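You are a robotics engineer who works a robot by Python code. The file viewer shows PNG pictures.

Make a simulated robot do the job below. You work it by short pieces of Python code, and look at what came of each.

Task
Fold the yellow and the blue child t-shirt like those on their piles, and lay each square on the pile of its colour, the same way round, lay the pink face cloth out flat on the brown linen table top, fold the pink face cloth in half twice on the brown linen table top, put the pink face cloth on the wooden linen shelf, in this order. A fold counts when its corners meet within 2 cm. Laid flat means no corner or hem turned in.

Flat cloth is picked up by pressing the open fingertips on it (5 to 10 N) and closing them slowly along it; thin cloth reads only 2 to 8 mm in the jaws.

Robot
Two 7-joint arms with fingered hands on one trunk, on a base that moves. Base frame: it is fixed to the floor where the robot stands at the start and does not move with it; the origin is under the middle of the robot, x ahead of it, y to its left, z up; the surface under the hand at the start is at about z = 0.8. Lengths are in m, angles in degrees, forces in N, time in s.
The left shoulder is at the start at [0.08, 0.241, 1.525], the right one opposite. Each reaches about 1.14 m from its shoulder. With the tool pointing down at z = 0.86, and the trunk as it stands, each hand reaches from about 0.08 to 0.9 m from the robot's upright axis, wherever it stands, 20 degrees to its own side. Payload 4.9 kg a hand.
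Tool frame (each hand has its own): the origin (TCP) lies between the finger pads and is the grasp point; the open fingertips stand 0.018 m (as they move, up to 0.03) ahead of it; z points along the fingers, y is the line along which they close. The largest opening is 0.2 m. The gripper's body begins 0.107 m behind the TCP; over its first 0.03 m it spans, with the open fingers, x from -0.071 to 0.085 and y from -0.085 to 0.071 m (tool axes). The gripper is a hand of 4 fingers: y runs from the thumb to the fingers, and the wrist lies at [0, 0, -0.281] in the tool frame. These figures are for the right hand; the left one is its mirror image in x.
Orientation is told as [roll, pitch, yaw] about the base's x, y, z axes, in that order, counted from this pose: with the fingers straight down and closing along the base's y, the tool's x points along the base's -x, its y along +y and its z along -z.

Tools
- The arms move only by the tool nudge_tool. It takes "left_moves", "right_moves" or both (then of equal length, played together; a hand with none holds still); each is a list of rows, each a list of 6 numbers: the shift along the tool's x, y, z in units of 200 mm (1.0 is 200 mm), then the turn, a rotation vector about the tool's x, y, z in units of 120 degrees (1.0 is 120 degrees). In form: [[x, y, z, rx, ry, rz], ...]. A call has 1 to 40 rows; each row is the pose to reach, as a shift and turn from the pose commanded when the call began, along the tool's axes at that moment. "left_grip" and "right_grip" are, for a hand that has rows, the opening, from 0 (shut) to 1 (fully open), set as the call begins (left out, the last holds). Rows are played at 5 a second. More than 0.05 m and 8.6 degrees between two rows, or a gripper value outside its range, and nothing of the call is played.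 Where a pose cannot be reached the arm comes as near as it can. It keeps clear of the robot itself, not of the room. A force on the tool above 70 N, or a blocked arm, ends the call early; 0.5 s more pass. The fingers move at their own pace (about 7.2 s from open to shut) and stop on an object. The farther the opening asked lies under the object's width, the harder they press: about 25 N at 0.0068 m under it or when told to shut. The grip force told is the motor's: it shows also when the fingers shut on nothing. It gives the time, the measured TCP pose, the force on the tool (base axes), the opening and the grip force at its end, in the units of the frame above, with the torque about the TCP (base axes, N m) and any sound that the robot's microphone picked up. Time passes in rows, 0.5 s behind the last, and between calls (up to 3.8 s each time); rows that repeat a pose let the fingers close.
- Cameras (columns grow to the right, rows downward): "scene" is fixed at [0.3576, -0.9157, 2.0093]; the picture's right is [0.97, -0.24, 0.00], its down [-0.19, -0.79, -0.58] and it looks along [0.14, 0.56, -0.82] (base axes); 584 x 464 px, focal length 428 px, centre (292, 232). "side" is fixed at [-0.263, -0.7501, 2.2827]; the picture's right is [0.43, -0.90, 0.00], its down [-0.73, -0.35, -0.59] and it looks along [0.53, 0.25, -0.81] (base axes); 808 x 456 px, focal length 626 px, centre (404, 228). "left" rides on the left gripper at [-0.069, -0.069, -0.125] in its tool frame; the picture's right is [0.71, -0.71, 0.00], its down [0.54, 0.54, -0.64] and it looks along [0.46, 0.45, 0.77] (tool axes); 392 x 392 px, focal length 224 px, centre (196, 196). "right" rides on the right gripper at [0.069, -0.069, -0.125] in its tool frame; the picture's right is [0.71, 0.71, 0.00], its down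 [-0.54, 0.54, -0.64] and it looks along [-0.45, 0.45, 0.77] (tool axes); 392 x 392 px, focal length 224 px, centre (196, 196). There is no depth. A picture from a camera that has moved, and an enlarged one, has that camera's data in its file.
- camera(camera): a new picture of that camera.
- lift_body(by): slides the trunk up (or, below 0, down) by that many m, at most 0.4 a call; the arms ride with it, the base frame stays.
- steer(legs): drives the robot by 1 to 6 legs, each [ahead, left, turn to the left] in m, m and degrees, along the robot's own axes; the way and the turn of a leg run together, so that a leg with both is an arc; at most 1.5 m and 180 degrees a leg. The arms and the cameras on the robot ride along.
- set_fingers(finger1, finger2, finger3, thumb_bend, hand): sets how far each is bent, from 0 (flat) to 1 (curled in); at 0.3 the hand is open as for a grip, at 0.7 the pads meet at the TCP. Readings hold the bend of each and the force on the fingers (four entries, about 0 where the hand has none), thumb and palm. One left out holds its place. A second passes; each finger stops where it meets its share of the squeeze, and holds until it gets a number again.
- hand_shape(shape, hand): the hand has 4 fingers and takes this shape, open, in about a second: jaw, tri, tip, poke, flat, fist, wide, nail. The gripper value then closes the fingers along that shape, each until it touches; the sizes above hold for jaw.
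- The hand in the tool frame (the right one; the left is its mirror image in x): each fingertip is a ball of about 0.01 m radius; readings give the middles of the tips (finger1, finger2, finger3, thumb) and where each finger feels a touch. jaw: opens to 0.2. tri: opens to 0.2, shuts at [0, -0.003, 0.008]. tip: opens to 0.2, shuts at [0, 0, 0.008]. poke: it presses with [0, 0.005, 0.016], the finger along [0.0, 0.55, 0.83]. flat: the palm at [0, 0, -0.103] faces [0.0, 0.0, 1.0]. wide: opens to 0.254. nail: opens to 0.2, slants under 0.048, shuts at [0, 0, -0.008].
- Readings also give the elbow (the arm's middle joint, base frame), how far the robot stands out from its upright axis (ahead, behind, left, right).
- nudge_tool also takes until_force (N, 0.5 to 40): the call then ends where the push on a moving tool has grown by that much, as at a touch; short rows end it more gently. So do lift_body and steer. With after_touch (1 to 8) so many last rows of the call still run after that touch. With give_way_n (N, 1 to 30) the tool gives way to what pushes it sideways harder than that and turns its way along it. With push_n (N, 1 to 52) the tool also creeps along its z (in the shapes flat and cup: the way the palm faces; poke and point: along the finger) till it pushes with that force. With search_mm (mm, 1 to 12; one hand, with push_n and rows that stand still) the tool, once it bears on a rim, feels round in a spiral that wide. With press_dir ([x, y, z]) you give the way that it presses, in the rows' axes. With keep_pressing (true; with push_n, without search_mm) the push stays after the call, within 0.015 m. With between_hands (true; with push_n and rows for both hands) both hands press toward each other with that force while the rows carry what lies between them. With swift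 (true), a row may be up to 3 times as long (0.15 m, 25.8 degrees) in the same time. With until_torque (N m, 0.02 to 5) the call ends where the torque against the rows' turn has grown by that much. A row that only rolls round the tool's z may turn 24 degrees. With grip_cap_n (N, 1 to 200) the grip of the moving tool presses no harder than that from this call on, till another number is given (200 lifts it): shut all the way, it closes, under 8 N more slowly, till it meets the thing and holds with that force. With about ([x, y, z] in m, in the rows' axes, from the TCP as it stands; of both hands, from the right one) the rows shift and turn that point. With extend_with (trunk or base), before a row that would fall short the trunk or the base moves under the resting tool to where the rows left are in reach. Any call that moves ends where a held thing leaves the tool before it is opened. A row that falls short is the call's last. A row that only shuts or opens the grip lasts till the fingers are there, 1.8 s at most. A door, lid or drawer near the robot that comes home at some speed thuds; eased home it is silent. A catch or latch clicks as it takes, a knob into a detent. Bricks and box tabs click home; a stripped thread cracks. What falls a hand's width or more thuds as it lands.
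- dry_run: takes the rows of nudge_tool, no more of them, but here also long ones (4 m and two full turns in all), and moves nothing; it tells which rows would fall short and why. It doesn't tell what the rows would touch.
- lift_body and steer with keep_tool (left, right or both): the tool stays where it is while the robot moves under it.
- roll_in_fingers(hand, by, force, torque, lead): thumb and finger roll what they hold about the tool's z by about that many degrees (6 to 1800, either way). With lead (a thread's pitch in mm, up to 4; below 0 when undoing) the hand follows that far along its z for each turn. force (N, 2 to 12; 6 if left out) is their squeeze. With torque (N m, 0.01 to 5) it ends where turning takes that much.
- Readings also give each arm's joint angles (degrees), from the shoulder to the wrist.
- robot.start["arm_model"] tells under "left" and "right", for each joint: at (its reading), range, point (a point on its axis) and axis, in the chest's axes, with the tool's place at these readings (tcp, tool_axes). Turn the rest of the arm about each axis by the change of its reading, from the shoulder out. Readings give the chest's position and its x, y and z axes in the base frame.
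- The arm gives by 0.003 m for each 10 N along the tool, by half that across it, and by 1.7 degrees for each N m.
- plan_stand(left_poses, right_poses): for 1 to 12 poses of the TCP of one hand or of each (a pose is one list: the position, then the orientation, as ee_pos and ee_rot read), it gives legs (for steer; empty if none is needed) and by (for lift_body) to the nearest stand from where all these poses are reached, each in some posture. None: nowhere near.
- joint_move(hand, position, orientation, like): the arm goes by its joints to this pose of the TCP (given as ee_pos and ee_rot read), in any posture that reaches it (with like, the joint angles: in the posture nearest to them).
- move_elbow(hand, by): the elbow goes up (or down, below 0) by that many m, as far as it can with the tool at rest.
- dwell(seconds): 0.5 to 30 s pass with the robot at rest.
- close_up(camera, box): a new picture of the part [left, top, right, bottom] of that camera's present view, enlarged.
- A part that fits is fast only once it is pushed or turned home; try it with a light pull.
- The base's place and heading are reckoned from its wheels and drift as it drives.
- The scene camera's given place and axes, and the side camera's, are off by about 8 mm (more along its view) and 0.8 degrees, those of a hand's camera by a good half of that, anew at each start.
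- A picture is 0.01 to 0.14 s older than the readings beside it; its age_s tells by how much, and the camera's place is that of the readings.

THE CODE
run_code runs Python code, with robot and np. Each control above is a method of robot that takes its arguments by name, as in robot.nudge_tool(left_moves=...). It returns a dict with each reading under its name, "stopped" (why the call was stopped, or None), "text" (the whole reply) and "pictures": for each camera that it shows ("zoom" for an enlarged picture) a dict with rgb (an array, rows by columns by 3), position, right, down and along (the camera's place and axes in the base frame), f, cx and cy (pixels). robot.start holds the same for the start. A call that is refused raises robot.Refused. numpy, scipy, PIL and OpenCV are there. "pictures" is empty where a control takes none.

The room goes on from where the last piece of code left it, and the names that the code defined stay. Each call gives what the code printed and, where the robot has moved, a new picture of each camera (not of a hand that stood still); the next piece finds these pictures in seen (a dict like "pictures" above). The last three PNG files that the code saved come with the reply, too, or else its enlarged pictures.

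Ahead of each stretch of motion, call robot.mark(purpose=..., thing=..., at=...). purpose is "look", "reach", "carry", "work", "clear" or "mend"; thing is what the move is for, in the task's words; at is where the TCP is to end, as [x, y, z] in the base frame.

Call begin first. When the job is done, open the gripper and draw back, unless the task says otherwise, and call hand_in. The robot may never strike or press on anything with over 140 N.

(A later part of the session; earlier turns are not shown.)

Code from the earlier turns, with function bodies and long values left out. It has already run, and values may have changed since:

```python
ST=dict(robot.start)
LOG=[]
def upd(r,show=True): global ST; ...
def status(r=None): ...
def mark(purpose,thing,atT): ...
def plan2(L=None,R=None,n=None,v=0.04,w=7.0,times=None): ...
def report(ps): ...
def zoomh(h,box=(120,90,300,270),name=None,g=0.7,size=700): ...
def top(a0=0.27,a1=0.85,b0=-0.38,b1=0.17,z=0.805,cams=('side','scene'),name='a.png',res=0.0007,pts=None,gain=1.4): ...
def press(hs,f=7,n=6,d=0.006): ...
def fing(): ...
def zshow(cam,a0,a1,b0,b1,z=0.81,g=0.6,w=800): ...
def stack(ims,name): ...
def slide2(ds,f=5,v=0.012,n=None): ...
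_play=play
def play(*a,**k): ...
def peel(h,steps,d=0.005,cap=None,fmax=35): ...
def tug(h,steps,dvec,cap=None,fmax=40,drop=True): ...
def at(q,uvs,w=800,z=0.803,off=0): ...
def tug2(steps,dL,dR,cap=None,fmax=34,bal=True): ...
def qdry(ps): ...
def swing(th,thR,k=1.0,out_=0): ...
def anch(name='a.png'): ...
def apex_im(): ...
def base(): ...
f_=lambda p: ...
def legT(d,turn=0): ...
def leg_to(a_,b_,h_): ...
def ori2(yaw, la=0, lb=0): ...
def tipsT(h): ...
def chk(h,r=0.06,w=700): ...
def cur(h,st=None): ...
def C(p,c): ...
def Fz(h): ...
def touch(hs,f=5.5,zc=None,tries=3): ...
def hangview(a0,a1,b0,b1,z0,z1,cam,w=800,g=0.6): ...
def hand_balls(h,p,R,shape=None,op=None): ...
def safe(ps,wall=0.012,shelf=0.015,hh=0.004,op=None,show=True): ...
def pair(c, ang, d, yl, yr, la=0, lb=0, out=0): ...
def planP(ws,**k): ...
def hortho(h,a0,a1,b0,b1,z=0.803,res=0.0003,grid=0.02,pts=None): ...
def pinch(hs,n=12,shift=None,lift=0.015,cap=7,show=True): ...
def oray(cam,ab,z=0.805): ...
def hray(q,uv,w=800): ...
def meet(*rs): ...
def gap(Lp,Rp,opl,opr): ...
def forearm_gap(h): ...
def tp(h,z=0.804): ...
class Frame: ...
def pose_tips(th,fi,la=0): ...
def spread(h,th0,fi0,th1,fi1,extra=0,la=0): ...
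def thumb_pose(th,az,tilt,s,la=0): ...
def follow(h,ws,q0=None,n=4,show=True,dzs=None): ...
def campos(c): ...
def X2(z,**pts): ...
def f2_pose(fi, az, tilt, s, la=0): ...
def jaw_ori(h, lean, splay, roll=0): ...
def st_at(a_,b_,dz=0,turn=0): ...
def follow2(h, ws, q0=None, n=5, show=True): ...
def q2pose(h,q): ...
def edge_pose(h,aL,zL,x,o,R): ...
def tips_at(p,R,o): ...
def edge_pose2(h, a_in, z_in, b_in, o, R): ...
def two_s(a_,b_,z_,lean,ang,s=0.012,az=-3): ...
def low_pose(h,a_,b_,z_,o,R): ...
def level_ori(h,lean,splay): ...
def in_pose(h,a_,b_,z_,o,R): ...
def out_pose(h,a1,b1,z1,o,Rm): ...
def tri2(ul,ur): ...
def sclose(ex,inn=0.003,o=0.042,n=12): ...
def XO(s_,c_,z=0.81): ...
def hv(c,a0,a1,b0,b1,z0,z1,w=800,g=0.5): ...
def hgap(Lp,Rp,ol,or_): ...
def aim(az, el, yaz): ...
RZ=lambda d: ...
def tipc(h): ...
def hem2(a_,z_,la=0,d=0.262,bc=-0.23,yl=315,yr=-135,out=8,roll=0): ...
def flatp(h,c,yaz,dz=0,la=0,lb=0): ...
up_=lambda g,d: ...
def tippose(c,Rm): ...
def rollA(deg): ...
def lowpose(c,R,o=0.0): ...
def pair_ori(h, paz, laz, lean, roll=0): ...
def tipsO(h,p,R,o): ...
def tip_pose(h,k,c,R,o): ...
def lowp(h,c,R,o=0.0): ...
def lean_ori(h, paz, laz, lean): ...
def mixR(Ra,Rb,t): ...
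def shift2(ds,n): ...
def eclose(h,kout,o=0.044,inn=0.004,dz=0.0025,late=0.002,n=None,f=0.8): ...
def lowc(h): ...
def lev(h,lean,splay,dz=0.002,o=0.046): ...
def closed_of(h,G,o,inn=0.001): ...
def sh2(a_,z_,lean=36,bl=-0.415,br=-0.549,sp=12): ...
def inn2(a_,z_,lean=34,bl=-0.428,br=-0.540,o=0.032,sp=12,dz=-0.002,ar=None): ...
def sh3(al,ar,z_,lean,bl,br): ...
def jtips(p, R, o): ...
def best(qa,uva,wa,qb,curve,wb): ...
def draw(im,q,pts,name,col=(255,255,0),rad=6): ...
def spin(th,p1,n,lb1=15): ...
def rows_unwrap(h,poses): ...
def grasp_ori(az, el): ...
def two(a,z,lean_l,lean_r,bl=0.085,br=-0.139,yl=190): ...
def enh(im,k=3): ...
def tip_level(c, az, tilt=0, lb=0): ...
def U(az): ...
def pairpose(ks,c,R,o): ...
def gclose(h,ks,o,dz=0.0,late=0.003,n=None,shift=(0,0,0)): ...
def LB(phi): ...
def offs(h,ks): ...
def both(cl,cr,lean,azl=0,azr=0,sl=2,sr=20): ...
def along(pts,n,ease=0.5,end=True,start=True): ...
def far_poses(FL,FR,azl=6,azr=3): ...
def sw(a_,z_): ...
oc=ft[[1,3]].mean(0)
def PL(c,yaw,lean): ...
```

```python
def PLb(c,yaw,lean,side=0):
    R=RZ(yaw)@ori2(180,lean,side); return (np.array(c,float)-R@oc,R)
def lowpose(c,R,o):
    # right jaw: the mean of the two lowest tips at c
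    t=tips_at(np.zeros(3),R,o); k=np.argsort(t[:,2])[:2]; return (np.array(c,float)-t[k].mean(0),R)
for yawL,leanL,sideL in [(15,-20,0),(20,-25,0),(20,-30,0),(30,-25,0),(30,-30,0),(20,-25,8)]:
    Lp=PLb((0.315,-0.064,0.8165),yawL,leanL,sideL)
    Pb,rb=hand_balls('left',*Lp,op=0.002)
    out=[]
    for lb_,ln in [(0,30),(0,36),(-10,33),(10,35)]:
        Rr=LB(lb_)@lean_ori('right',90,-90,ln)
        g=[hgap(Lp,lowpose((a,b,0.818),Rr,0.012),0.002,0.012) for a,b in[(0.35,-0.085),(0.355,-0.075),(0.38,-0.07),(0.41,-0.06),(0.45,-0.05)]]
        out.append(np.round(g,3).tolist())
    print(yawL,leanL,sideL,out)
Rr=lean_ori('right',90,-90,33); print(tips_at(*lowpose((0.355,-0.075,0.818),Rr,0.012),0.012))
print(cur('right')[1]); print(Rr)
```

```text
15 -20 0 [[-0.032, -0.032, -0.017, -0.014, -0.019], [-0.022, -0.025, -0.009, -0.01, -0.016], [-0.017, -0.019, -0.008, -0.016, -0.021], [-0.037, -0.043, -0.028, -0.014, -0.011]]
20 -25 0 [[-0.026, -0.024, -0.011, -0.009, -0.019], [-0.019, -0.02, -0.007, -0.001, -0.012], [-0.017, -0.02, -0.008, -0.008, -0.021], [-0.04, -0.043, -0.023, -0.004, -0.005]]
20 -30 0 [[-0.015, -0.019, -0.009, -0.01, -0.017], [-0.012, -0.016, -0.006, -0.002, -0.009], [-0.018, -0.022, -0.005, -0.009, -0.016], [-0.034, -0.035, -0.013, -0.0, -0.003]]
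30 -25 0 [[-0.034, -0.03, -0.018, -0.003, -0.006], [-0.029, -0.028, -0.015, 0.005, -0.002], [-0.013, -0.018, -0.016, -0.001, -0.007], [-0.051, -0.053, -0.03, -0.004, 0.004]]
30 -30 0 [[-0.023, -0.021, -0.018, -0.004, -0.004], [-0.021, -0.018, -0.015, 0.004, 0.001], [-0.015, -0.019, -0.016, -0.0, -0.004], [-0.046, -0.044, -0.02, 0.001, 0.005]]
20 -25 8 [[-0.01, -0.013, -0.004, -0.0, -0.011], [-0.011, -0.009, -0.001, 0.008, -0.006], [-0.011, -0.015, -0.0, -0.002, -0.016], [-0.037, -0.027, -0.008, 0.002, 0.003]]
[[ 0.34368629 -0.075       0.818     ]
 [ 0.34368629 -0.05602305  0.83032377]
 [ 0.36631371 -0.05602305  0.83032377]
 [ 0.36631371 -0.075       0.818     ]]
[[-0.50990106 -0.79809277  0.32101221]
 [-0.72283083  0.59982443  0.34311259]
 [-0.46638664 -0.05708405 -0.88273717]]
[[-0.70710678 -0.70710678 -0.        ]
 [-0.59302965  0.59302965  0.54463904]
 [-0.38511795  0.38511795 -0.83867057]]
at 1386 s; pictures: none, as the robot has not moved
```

```python
print([k for k in ST if k.startswith('left')])
for k in ST:
    if k.startswith('left') and ('bend' in k or 'touch' in k): print(k,ST[k])
# finger path seen so far: bend vs tip
rows=set()
kb=[k for k in ST if k.startswith('left') and 'bend' in k]
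for r in LOG:
    for h in('left','right'):
        kk=kb[0].replace('left',h)
        if kk in r and h+'_fingertips' in r:
            for bnd,t in zip(r[kk],r[h+'_fingertips']):
                rows.add((round(bnd,2),round(float(np.hypot(t[0],t[1])),3),round(t[2],3)))
rows=sorted(rows); 
import collections
d=collections.defaultdict(list)
for b_,r_,z_ in rows: d[b_].append((r_,z_))
for b_ in sorted(d): 
    x=np.array(d[b_]); print(b_,len(x),np.median(x,0),x.min(0),x.max(0))
```

```text
['left_ee_pos', 'left_ee_rot', 'left_wrist_force', 'left_moment', 'left_gripper_width', 'left_finger_force', 'left_shape', 'left_bend', 'left_finger forces', 'left_fingertips', 'left_joint angles', 'left_elbow', "left joints allow a turn about the tool's z of", 'left_mean force', 'left hand out of reach, approached as far as the arm can', 'left_touch']
left_bend [0.26, 0.69, 0.26, 0.69]
left_touch [[-0.0414, 0.0058, 0.0138], None, None, None]
0.0 32 [ 0.143 -0.011] [ 0.139 -0.015] [ 0.147 -0.006]
0.05 1 [ 0.139 -0.008] [ 0.139 -0.008] [ 0.139 -0.008]
0.1 1 [ 0.138 -0.006] [ 0.138 -0.006] [ 0.138 -0.006]
0.11 3 [ 0.137 -0.006] [ 0.137 -0.006] [ 0.138 -0.005]
0.12 7 [ 0.136 -0.005] [ 0.134 -0.006] [ 0.137 -0.003]
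0.13 5 [ 0.134 -0.004] [ 0.133 -0.005] [ 0.136 -0.002]
0.14 3 [ 0.133 -0.003] [ 0.132 -0.004] [ 0.134 -0.002]
0.15 7 [ 0.131 -0.002] [ 0.13  -0.003] [ 0.133 -0.001]
0.16 4 [0.129 0.   ] [ 0.128 -0.003] [0.131 0.001]
0.17 5 [0.128 0.   ] [ 0.127 -0.002] [0.131 0.002]
0.18 4 [0.126 0.002] [0.124 0.   ] [0.127 0.004]
0.19 4 [0.1245 0.0025] [0.123 0.001] [0.127 0.004]
0.2 4 [0.123 0.004] [0.122 0.001] [0.125 0.005]
0.22 4 [0.122  0.0035] [0.122 0.002] [0.123 0.005]
0.23 1 [0.12  0.005] [0.12  0.005] [0.12  0.005]
0.24 5 [0.118 0.005] [0.118 0.004] [0.119 0.007]
0.25 3 [0.117 0.006] [0.116 0.005] [0.117 0.007]
0.26 8 [0.1155 0.006 ] [0.114 0.005] [0.117 0.007]
0.27 1 [0.115 0.006] [0.115 0.006] [0.115 0.006]
0.28 1 [0.112 0.009] [0.112 0.009] [0.112 0.009]
0.29 4 [0.111 0.008] [0.11  0.007] [0.112 0.008]
0.3 7 [0.11  0.008] [0.109 0.007] [0.111 0.009]
0.31 5 [0.108 0.01 ] [0.105 0.008] [0.109 0.011]
0.32 9 [0.107 0.009] [0.103 0.008] [0.11  0.011]
0.33 1 [0.104 0.01 ] [0.104 0.01 ] [0.104 0.01 ]
0.4 2 [0.0845 0.0085] [0.084 0.008] [0.085 0.009]
0.46 3 [0.07  0.008] [0.069 0.008] [0.071 0.009]
0.47 1 [0.067 0.008] [0.067 0.008] [0.067 0.008]
0.48 4 [0.0645 0.008 ] [0.064 0.007] [0.065 0.009]
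0.49 6 [0.0615 0.008 ] [0.061 0.007] [0.063 0.009]
0.5 8 [0.06  0.008] [0.058 0.007] [0.061 0.009]
0.51 4 [0.057 0.008] [0.057 0.007] [0.059 0.009]
0.52 5 [0.055 0.008] [0.054 0.007] [0.056 0.009]
0.53 7 [0.052 0.008] [0.05  0.006] [0.054 0.009]
0.54 6 [0.051 0.008] [0.048 0.006] [0.052 0.009]
0.55 3 [0.046 0.008] [0.046 0.007] [0.049 0.009]
0.56 7 [0.044 0.008] [0.043 0.007] [0.046 0.009]
0.57 6 [0.042 0.008] [0.04  0.007] [0.044 0.009]
0.58 11 [0.04  0.008] [0.038 0.007] [0.041 0.01 ]
0.59 9 [0.037 0.008] [0.035 0.007] [0.038 0.009]
0.6 16 [0.035 0.008] [0.028 0.006] [0.038 0.01 ]
0.61 19 [0.032 0.008] [0.028 0.006] [0.035 0.01 ]
0.62 18 [0.03  0.008] [0.021 0.003] [0.032 0.01 ]
0.63 17 [0.027 0.008] [0.021 0.004] [0.029 0.01 ]
0.64 16 [0.025 0.008] [0.014 0.005] [0.028 0.014]
0.65 22 [0.013 0.012] [0.009 0.005] [0.027 0.015]
0.66 34 [0.0135 0.0115] [0.008 0.003] [0.024 0.015]
0.67 40 [0.013 0.01 ] [0.006 0.005] [0.021 0.013]
0.68 36 [0.012 0.01 ] [0.005 0.006] [0.017 0.013]
0.69 33 [0.012 0.009] [0.006 0.003] [0.018 0.012]
0.7 49 [0.009 0.01 ] [0.002 0.006] [0.015 0.014]
0.71 5 [0.005 0.009] [0.002 0.006] [0.009 0.012]
0.72 9 [0.004 0.007] [0.001 0.005] [0.007 0.011]
0.73 2 [0.002  0.0055] [0.001 0.005] [0.003 0.006]
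0.74 4 [0.005  0.0065] [0.004 0.005] [0.008 0.012]
at 1386 s; pictures: none, as the robot has not moved
```

```python
mark('work','pink face cloth',(0.316,-0.064,0.825))
ps=plan2(L=[PLb((0.316,-0.064,0.8275),20,-20)],v=0.02,w=6)
safe(ps); _play(ps)
r=upd(robot.set_fingers(hand='left',finger3=0.61)); fing(); print(ST['left_bend'],ST['left_touch'])
print(tipsT('left').round(4))
qs=top(0.24,0.48,-0.33,0.05,z=0.805,res=0.0005)
imL,qL=zoomh('left',(60,60,340,340),'b.png',g=0.7,size=900)
```

```text
left 5 rows; wall gap 0.409 shelf gap 0.318 zmin 0.782
hand-hand gap 0.047
t 1387.7 stopped None {}
  left [ 0.3139 -0.0657  0.836 ] z [ 0.32  0.11 -0.94] y [ 0.34 -0.94  0.  ] F [-0.8  0.6  0.8] w 0.0 gf 8.2 q [  34   53 -105  118   32 -102   14] el [0.17 0.3  1.08]
  right [ 0.289  -0.259   0.9042] z [ 0.32  0.34 -0.88] y [-0.8   0.6  -0.06] F [-2.1  0.2  0.5] w 0.0301 gf 0.1 q [  73   74 -117  136   47  -59  -71] el [ 0.01 -0.74  1.22]
t 1389.0 stopped None {}
  left [ 0.3139 -0.0656  0.836 ] z [ 0.32  0.11 -0.94] y [ 0.34 -0.94  0.  ] F [-0.9  0.7  0.8] w 0.101 gf 0.0 q [  34   53 -104  118   32 -102   14] el [0.17 0.3  1.08]
  right [ 0.2889 -0.259   0.9042] z [ 0.32  0.34 -0.88] y [-0.8   0.6  -0.06] F [-2.1  0.3  0.5] w 0.0301 gf 0.0 q [  73   74 -117  136   47  -59  -71] el [ 0.01 -0.74  1.22]
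  left ff [0.0, 0.1, 0.0, 0.0, 0.1, 0.1] tips [[-115, 0, 6], [0, 9, 10], [99, 0, 12], [0, -12, 8]]
  right ff [0.0, 0.1, 0.0, 0.1, 0.1, 0.0] tips [[25, 0, 8], [0, 24, 8], [-25, 0, 7], [0, -25, 8]]
[0.26, 0.69, 0.34, 0.69] [[-0.0414, 0.0058, 0.0138], None, None, None]
[[ 0.2143 -0.1024  0.7921]
 [ 0.3197 -0.0732  0.8268]
 [ 0.4054 -0.0319  0.8578]
 [ 0.3123 -0.0534  0.8282]]
at 1389 s; pictures: scene, left, side, a.png, b.png
```

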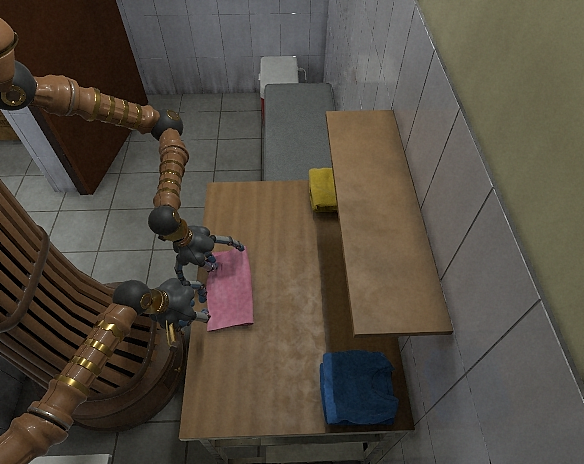

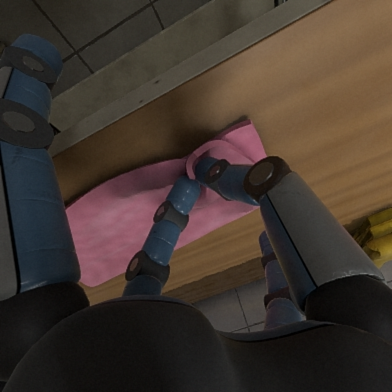

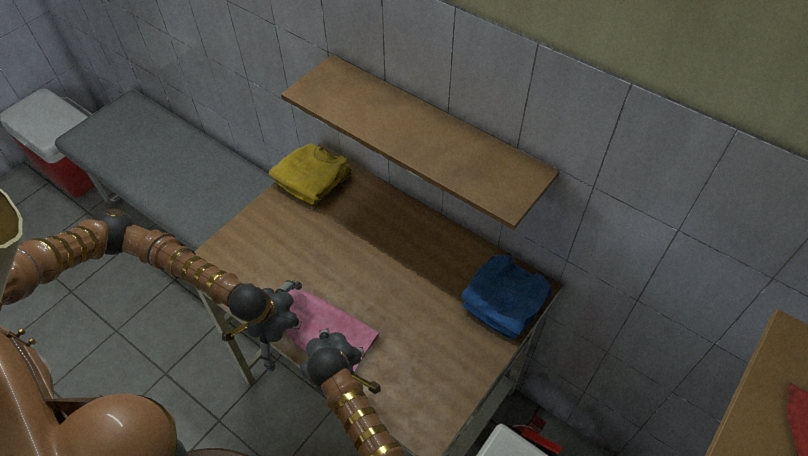

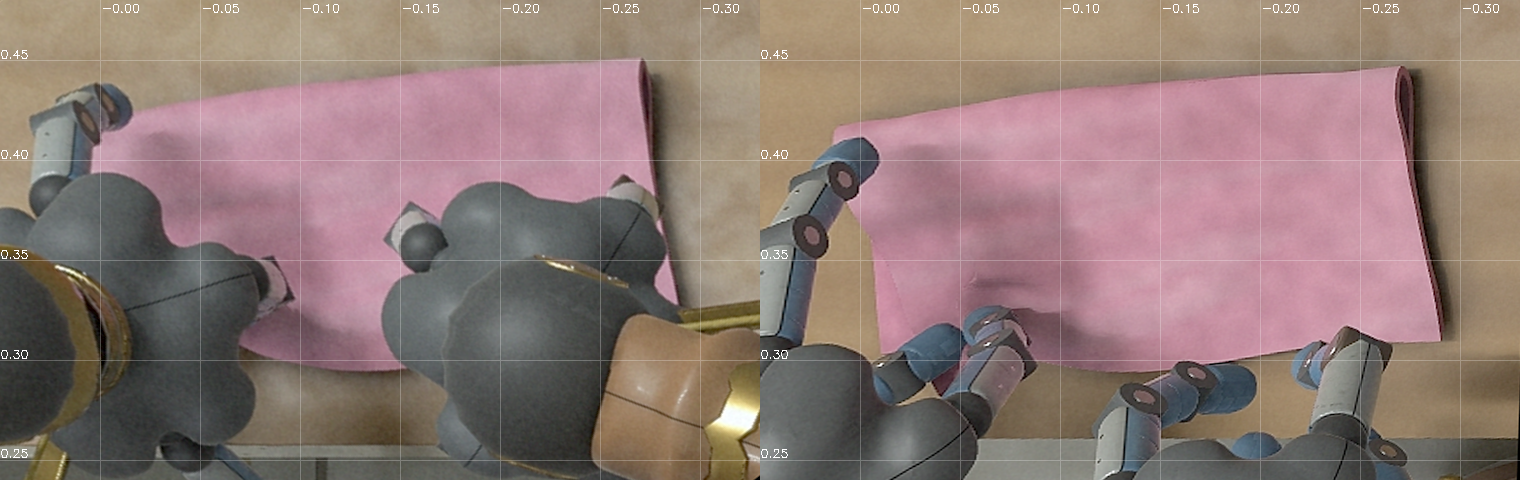

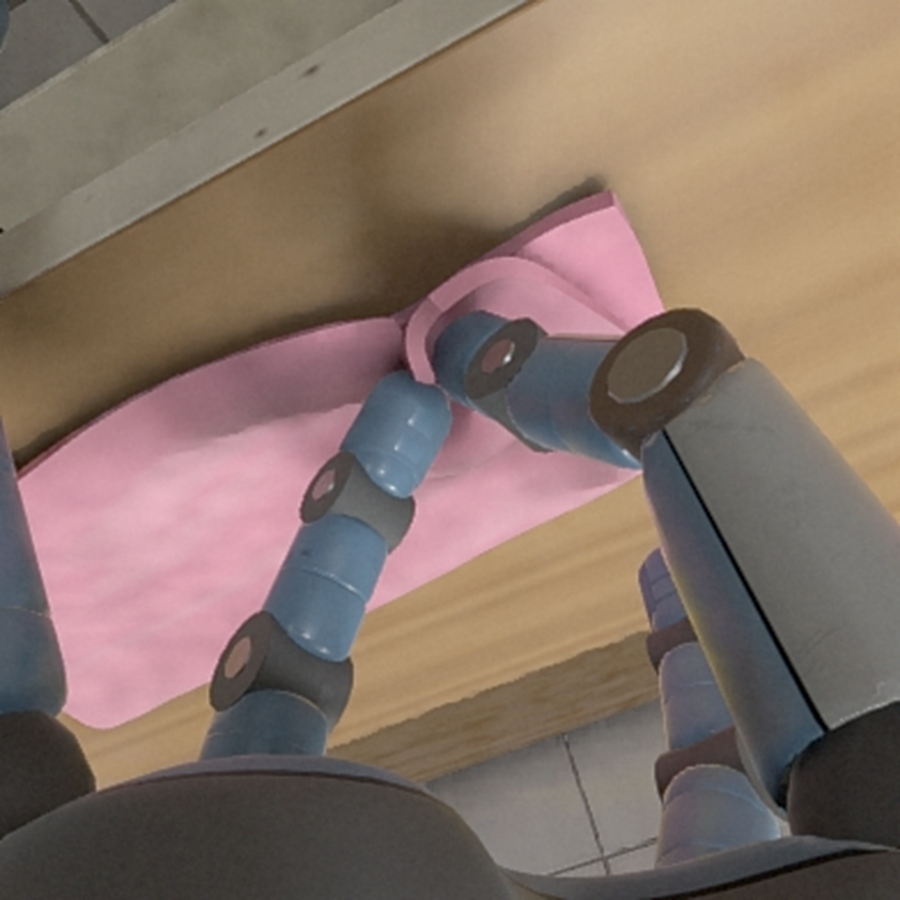

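```python
r=robot.camera(camera='left'); print({k:r[k] for k in r if k in('time','left_bend','left_fingertips','left_gripper_width')}); print(r['text'][:600])
```

```text
{}
taken
at 1389 s; pictures: none, as the robot has not moved
```

```python
r=upd(robot.dwell(seconds=3.0)); fing(); print(ST['left_bend'],ST['left_touch'])
print(tipsT('left').round(4))
qs=top(0.24,0.48,-0.33,0.05,z=0.805,res=0.0005)
imL,qL=zoomh('left',(60,60,340,340),'b.png',g=0.7,size=900)
```

```text
t 1392.0 stopped None {}
  left [ 0.3139 -0.0656  0.836 ] z [ 0.32  0.11 -0.94] y [ 0.34 -0.94  0.  ] F [-0.8  0.6  0.9] w 0.101 gf 0.1 q [  34   53 -104  118   32 -102   14] el [0.17 0.3  1.08]
  right [ 0.2889 -0.259   0.9042] z [ 0.32  0.34 -0.88] y [-0.8   0.6  -0.06] F [-2.1  0.2  0.5] w 0.0301 gf 0.0 q [  73   74 -117  136   47  -59  -71] el [ 0.01 -0.74  1.22]
  left ff [0.0, 0.0, 0.0, 0.0, 0.0, 0.0] tips [[-115, 0, 6], [0, 9, 10], [49, 0, 14], [0, -12, 8]]
  right ff [0.1, 0.0, 0.0, 0.0, 0.0, 0.0] tips [[25, 0, 8], [0, 24, 8], [-25, 0, 7], [0, -25, 8]]
[0.26, 0.69, 0.54, 0.69] [[-0.0414, 0.0058, 0.0138], None, None, None]
[[ 0.2143 -0.1024  0.7921]
 [ 0.3197 -0.0732  0.8268]
 [ 0.3613 -0.048   0.8396]
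 [ 0.3123 -0.0534  0.8282]]
at 1392 s; pictures: scene, side, a.png, b.png
```

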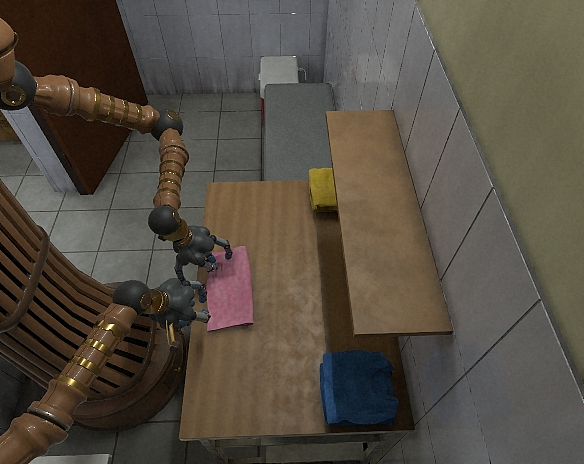

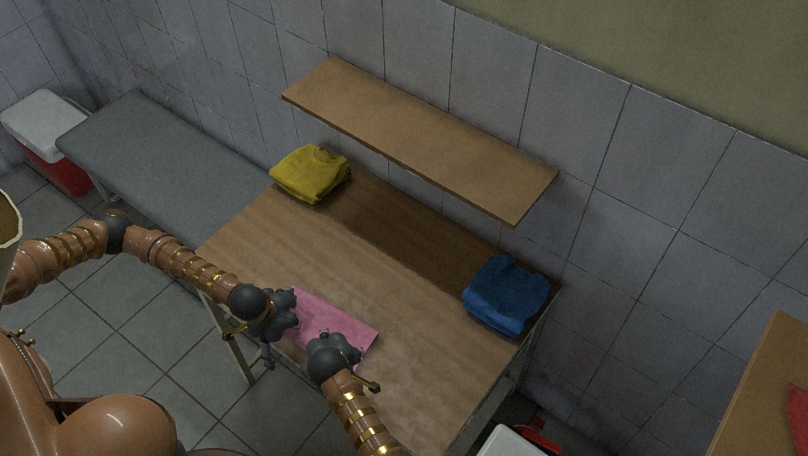

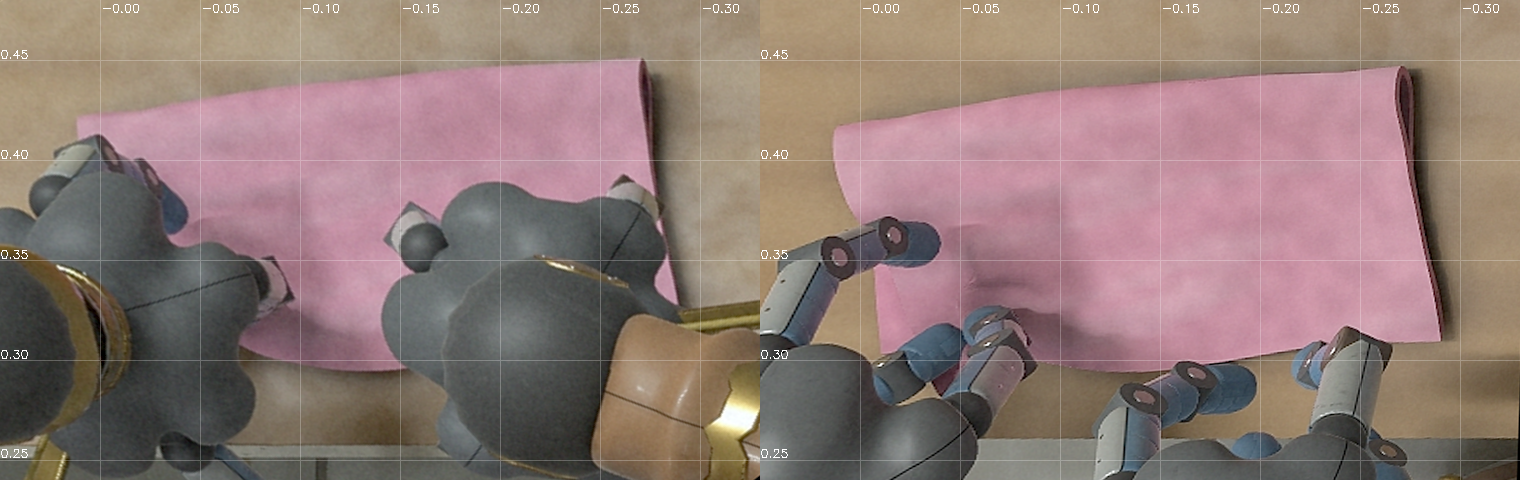

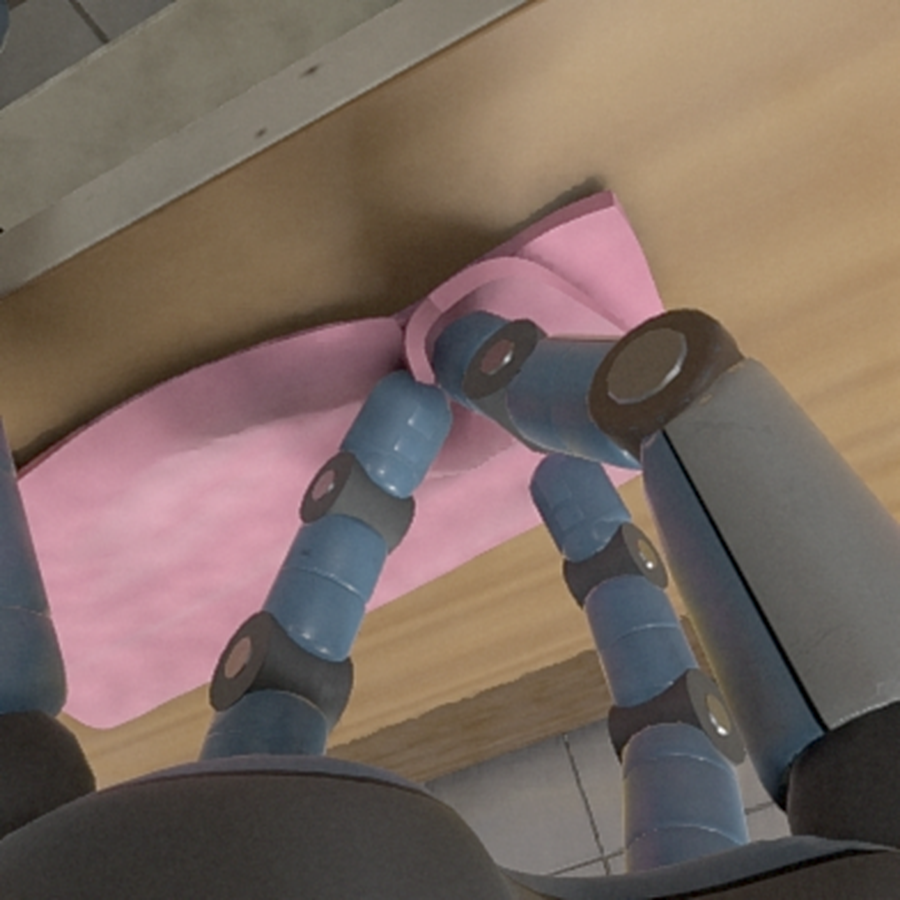

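```python
ps=plan2(L=[PLb((0.317,-0.063,0.8195),20,-8)],n=8)
safe(ps); _play(ps); fing(); print(ST['left_bend'],ST['left_touch'])
print(tipsT('left').round(4))
F0=Fz('left')
press(['left'],4,n=4,d=0.002); fing(); print(ST['left_bend'],ST['left_touch'])
print(tipsT('left').round(4))
qs=top(0.24,0.48,-0.33,0.05,z=0.805,res=0.0005)
imL,qL=zoomh('left',(60,60,340,340),'b.png',g=0.7,size=900)
```

```text
left 8 rows; wall gap 0.466 shelf gap 0.358 zmin 0.798
hand-hand gap 0.048
t 1394.1 stopped None {}
  left [ 0.3169 -0.0652  0.8286] z [ 0.14  0.05 -0.99] y [ 0.34 -0.94 -0.  ] F [-0.5  0.8  0.9] w 0.101 gf 0.1 q [ 35  52 -99 114  43 -99   8] el [0.16 0.3  1.08]
  right [ 0.2889 -0.259   0.9042] z [ 0.32  0.34 -0.88] y [-0.8   0.6  -0.06] F [-2.1  0.3  0.5] w 0.0301 gf 0.1 q [  73   74 -117  136   47  -59  -71] el [ 0.01 -0.74  1.22]
  left ff [0.0, 0.0, 0.1, 0.0, 0.1, 0.0] tips [[-115, 0, 6], [0, 9, 10], [33, 0, 10], [0, -12, 8]]
  right ff [0.1, 0.1, 0.1, 0.1, 0.1, 0.0] tips [[25, 0, 8], [0, 24, 8], [-25, 0, 7], [0, -25, 8]]
[0.26, 0.69, 0.61, 0.69] [[-0.0414, 0.0058, 0.0138], None, None, None]
[[ 0.2112 -0.1042  0.8063]
 [ 0.3209 -0.0734  0.819 ]
 [ 0.3486 -0.054   0.824 ]
 [ 0.3138 -0.0535  0.8205]]
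t 1395.0 stopped None {}
  left [ 0.3168 -0.0652  0.8268] z [ 0.14  0.05 -0.99] y [ 0.34 -0.94  0.  ] F [-0.3  1.2  3.3] w 0.101 gf 0.0 q [ 35  52 -99 114  43 -99   8] el [0.16 0.3  1.08]
  right [ 0.2889 -0.259   0.9041] z [ 0.32  0.34 -0.88] y [-0.8   0.6  -0.06] F [-2.1  0.3  0.5] w 0.0301 gf 0.1 q [  73   74 -117  136   47  -59  -71] el [ 0.01 -0.74  1.22]
  left ff [0.1, 0.1, 0.0, 0.0, 0.1, 0.0] tips [[-115, 0, 6], [0, 9, 10], [33, 0, 10], [0, -12, 8]]
  right ff [0.0, 0.1, 0.0, 0.0, 0.0, 0.0] tips [[25, 0, 8], [0, 24, 8], [-25, 0, 7], [0, -25, 8]]
[0.26, 0.69, 0.61, 0.69] [[-0.0414, 0.0058, 0.0138], None, None, None]
[[ 0.2111 -0.1042  0.8045]
 [ 0.3208 -0.0734  0.8172]
 [ 0.3485 -0.0541  0.8222]
 [ 0.3137 -0.0535  0.8187]]
at 1395 s; pictures: scene, left, side, a.png, b.png
```

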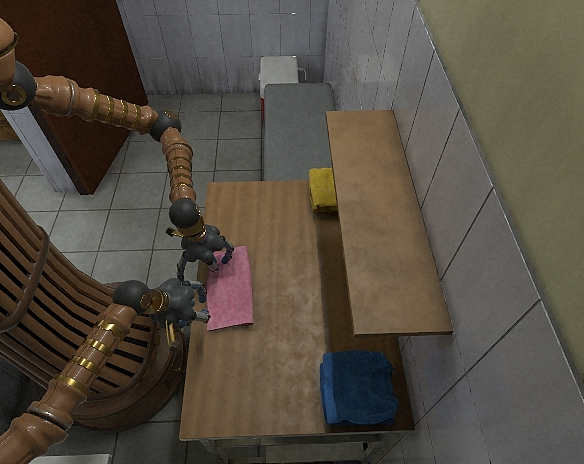

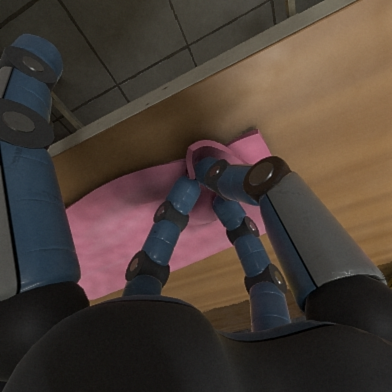

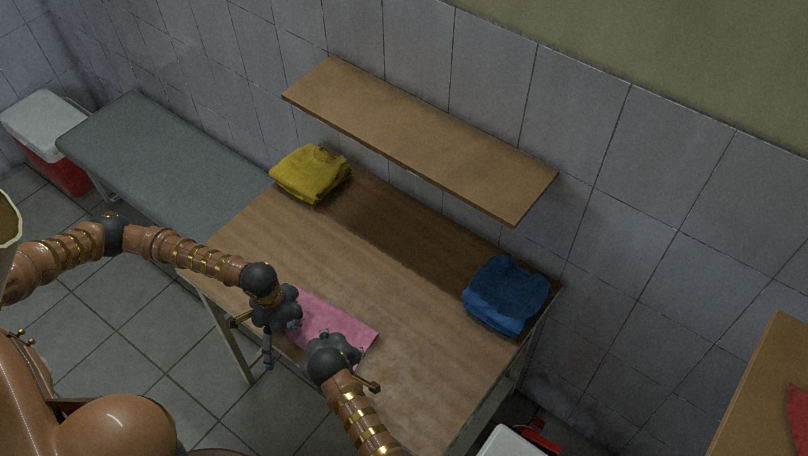

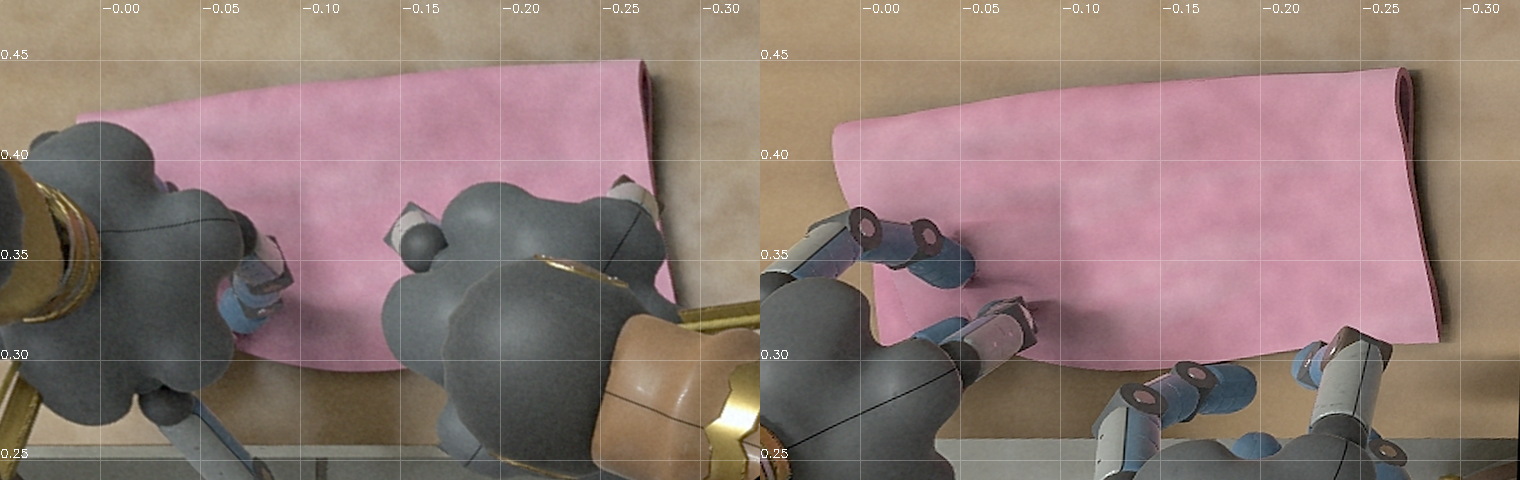

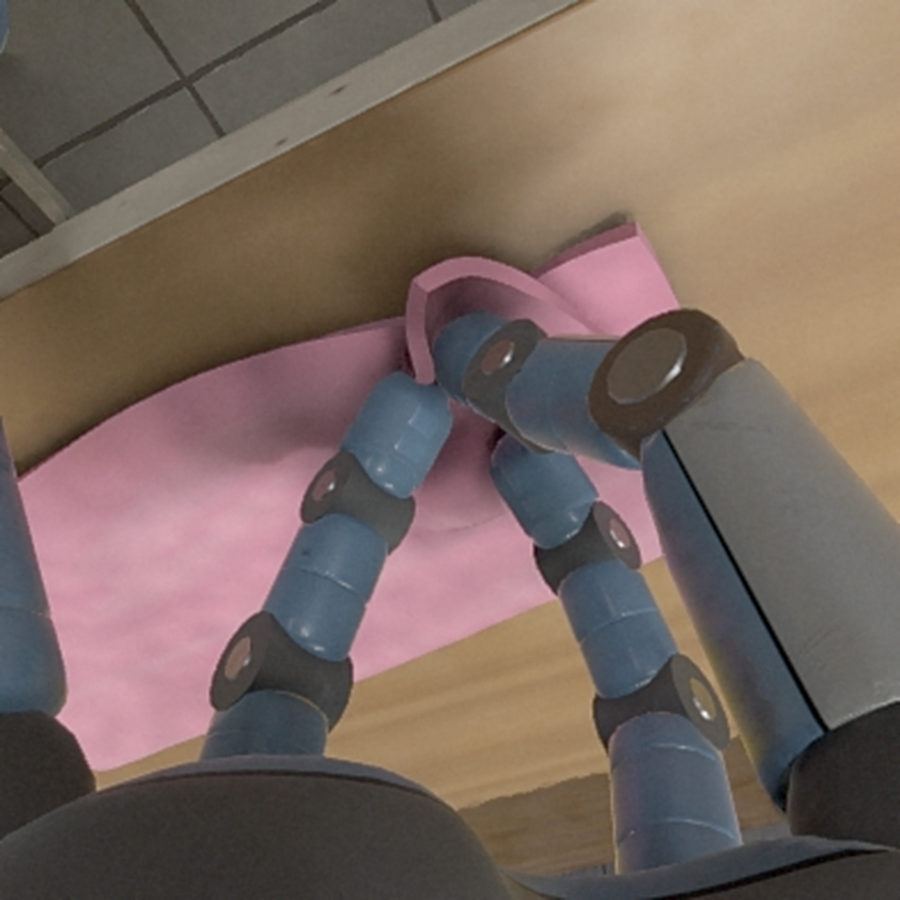

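```python
p,Rm=cur('left'); cpin=p+Rm@oc; print(cpin)
ps=plan2(L=[PLb(cpin+[0,0,-0.0006],20,-1)],n=3)
_play(ps); print(tipsT('left').round(4))
r=upd(robot.set_fingers(hand='left',finger3=0.24)); fing(); print(ST['left_bend'],ST['left_touch'])
print(tipsT('left').round(4))
qs=top(0.24,0.48,-0.33,0.05,z=0.805,res=0.0005)
imL,qL=zoomh('left',(60,60,340,340),'b.png',g=0.7,size=900)
```

```text
[ 0.31724834 -0.06346323  0.81795896]
t 1396.0 stopped None {}
  left [ 0.3183 -0.0648  0.8267] z [ 0.02  0.   -1.  ] y [ 0.34 -0.94  0.  ] F [-2.1  0.6  2.5] w 0.101 gf 0.1 q [ 36  51 -96 110  50 -98   3] el [0.16 0.3  1.08]
  right [ 0.289  -0.2589  0.9041] z [ 0.32  0.34 -0.88] y [-0.8   0.6  -0.06] F [-2.1  0.2  0.5] w 0.0301 gf 0.0 q [  73   74 -117  136   47  -58  -71] el [ 0.01 -0.74  1.22]
[[ 0.2107 -0.1042  0.8189]
 [ 0.3213 -0.0729  0.8181]
 [ 0.3493 -0.054   0.8178]
 [ 0.3143 -0.0535  0.8185]]
t 1397.2 stopped None {}
  left [ 0.318  -0.065   0.8267] z [ 0.02  0.   -1.  ] y [ 0.34 -0.94  0.  ] F [-3.2 -0.1  3.8] w 0.101 gf 0.0 q [ 36  51 -96 110  50 -98   3] el [0.16 0.3  1.08]
  right [ 0.2887 -0.259   0.9042] z [ 0.32  0.34 -0.88] y [-0.8   0.6  -0.06] F [-2.1  0.3  0.5] w 0.0301 gf 0.0 q [  73   74 -117  136   47  -58  -71] el [ 0.01 -0.74  1.22]
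  left ff [0.0, 0.1, 0.0, 0.0, 0.1, 0.1] tips [[-115, 0, 6], [0, 9, 10], [40, 0, 11], [0, -12, 8]]
  right ff [0.0, 0.0, 0.0, 0.0, 0.1, 0.0] tips [[25, 0, 8], [0, 24, 8], [-25, 0, 7], [0, -25, 8]]
[0.26, 0.69, 0.57, 0.69] [[-0.0414, 0.0058, 0.0138], None, None, None]
[[ 0.2105 -0.1045  0.8187]
 [ 0.3211 -0.0733  0.817 ]
 [ 0.3563 -0.0511  0.8168]
 [ 0.314  -0.0537  0.8185]]
at 1397 s; pictures: scene, left, side, a.png, b.png
```

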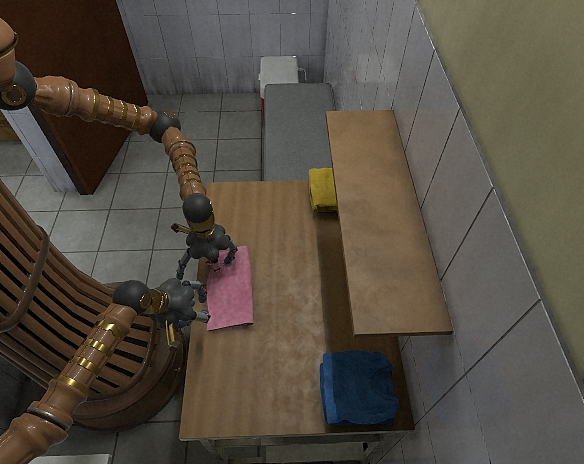

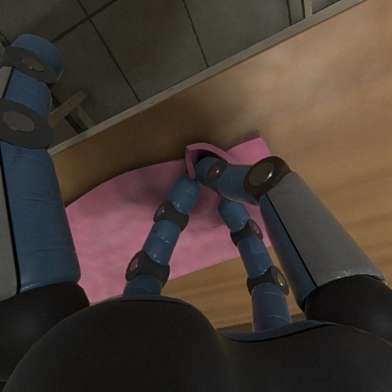

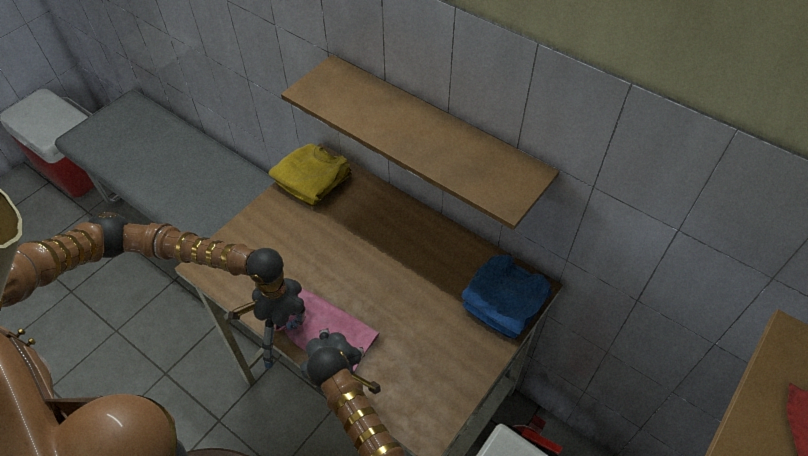

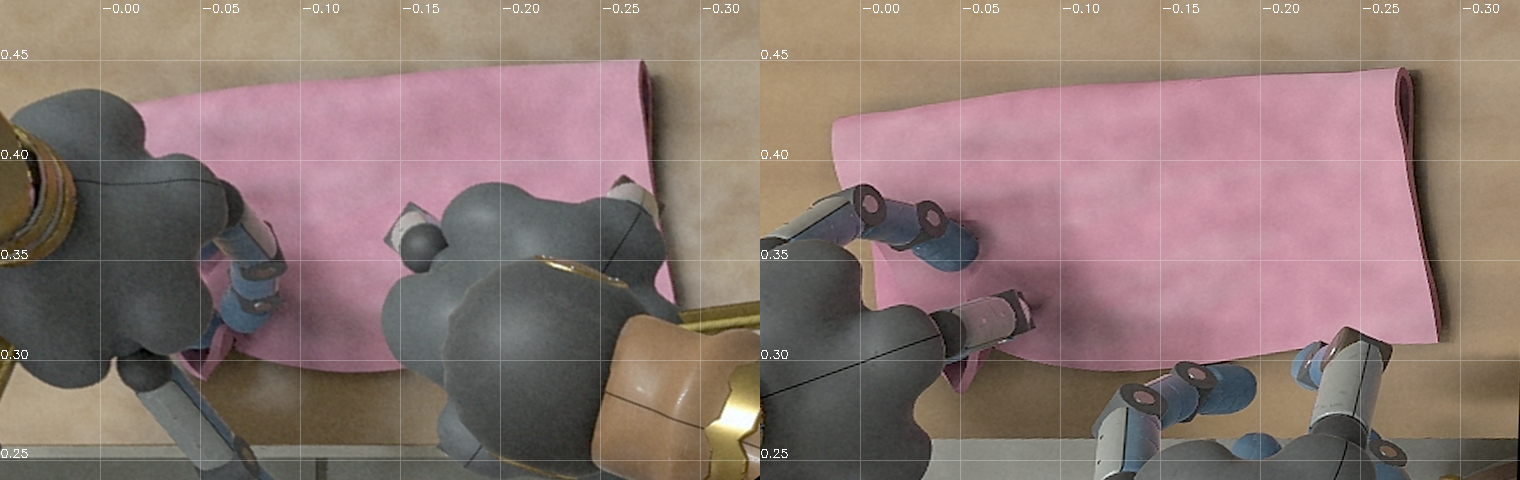

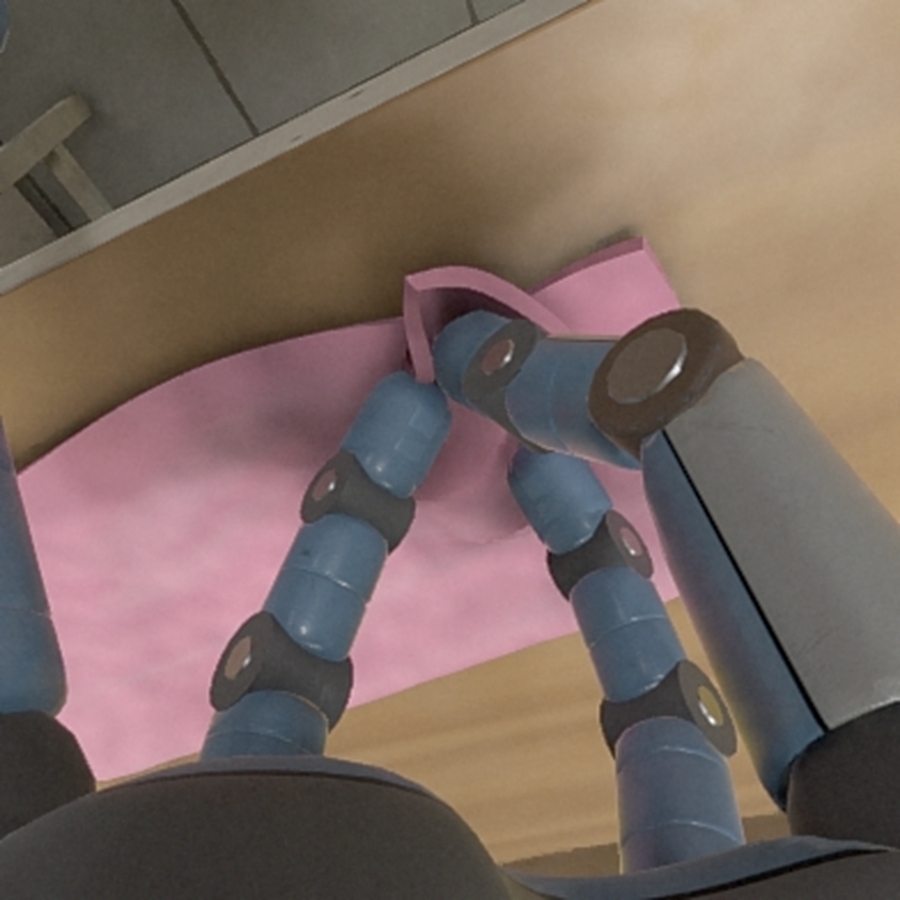

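```python
ps={'left':[PLb(cpin+[0,0,-0.0012],20,l) for l in(-4,-5,-4.5,-4)]}
_play(ps,check=False); fing(); print(ST['left_bend']); print(tipsT('left').round(4))
qs=top(0.24,0.48,-0.33,0.05,z=0.805,res=0.0005)
imL,qL=zoomh('left',(60,60,340,340),'b.png',g=0.7,size=900)
```

```text
t 1398.5 stopped None {}
  left [ 0.3169 -0.0649  0.826 ] z [ 0.06  0.02 -1.  ] y [ 0.34 -0.94 -0.  ] F [-0.9 -0.9  4.6] w 0.101 gf 0.0 q [ 36  51 -97 111  47 -98   5] el [0.16 0.3  1.08]
  right [ 0.2888 -0.2591  0.9042] z [ 0.32  0.34 -0.88] y [-0.8   0.6  -0.06] F [-2.1  0.2  0.5] w 0.0301 gf 0.2 q [  73   74 -117  136   47  -59  -71] el [ 0.01 -0.74  1.22]
  left ff [0.0, 0.0, 0.0, 0.1, 0.0, 0.1] tips [[-115, 0, 6], [0, 9, 10], [47, -1, 11], [0, -12, 8]]
  right ff [0.0, 0.2, 0.0, 0.0, 0.0, 0.1] tips [[25, 0, 8], [0, 24, 8], [-25, 0, 7], [0, -25, 8]]
[0.26, 0.69, 0.54, 0.69]
[[ 0.2097 -0.1038  0.8126]
 [ 0.3203 -0.073   0.8163]
 [ 0.3616 -0.0482  0.8179]
 [ 0.3133 -0.0534  0.8178]]
at 1398 s; pictures: scene, side, a.png, b.png
```

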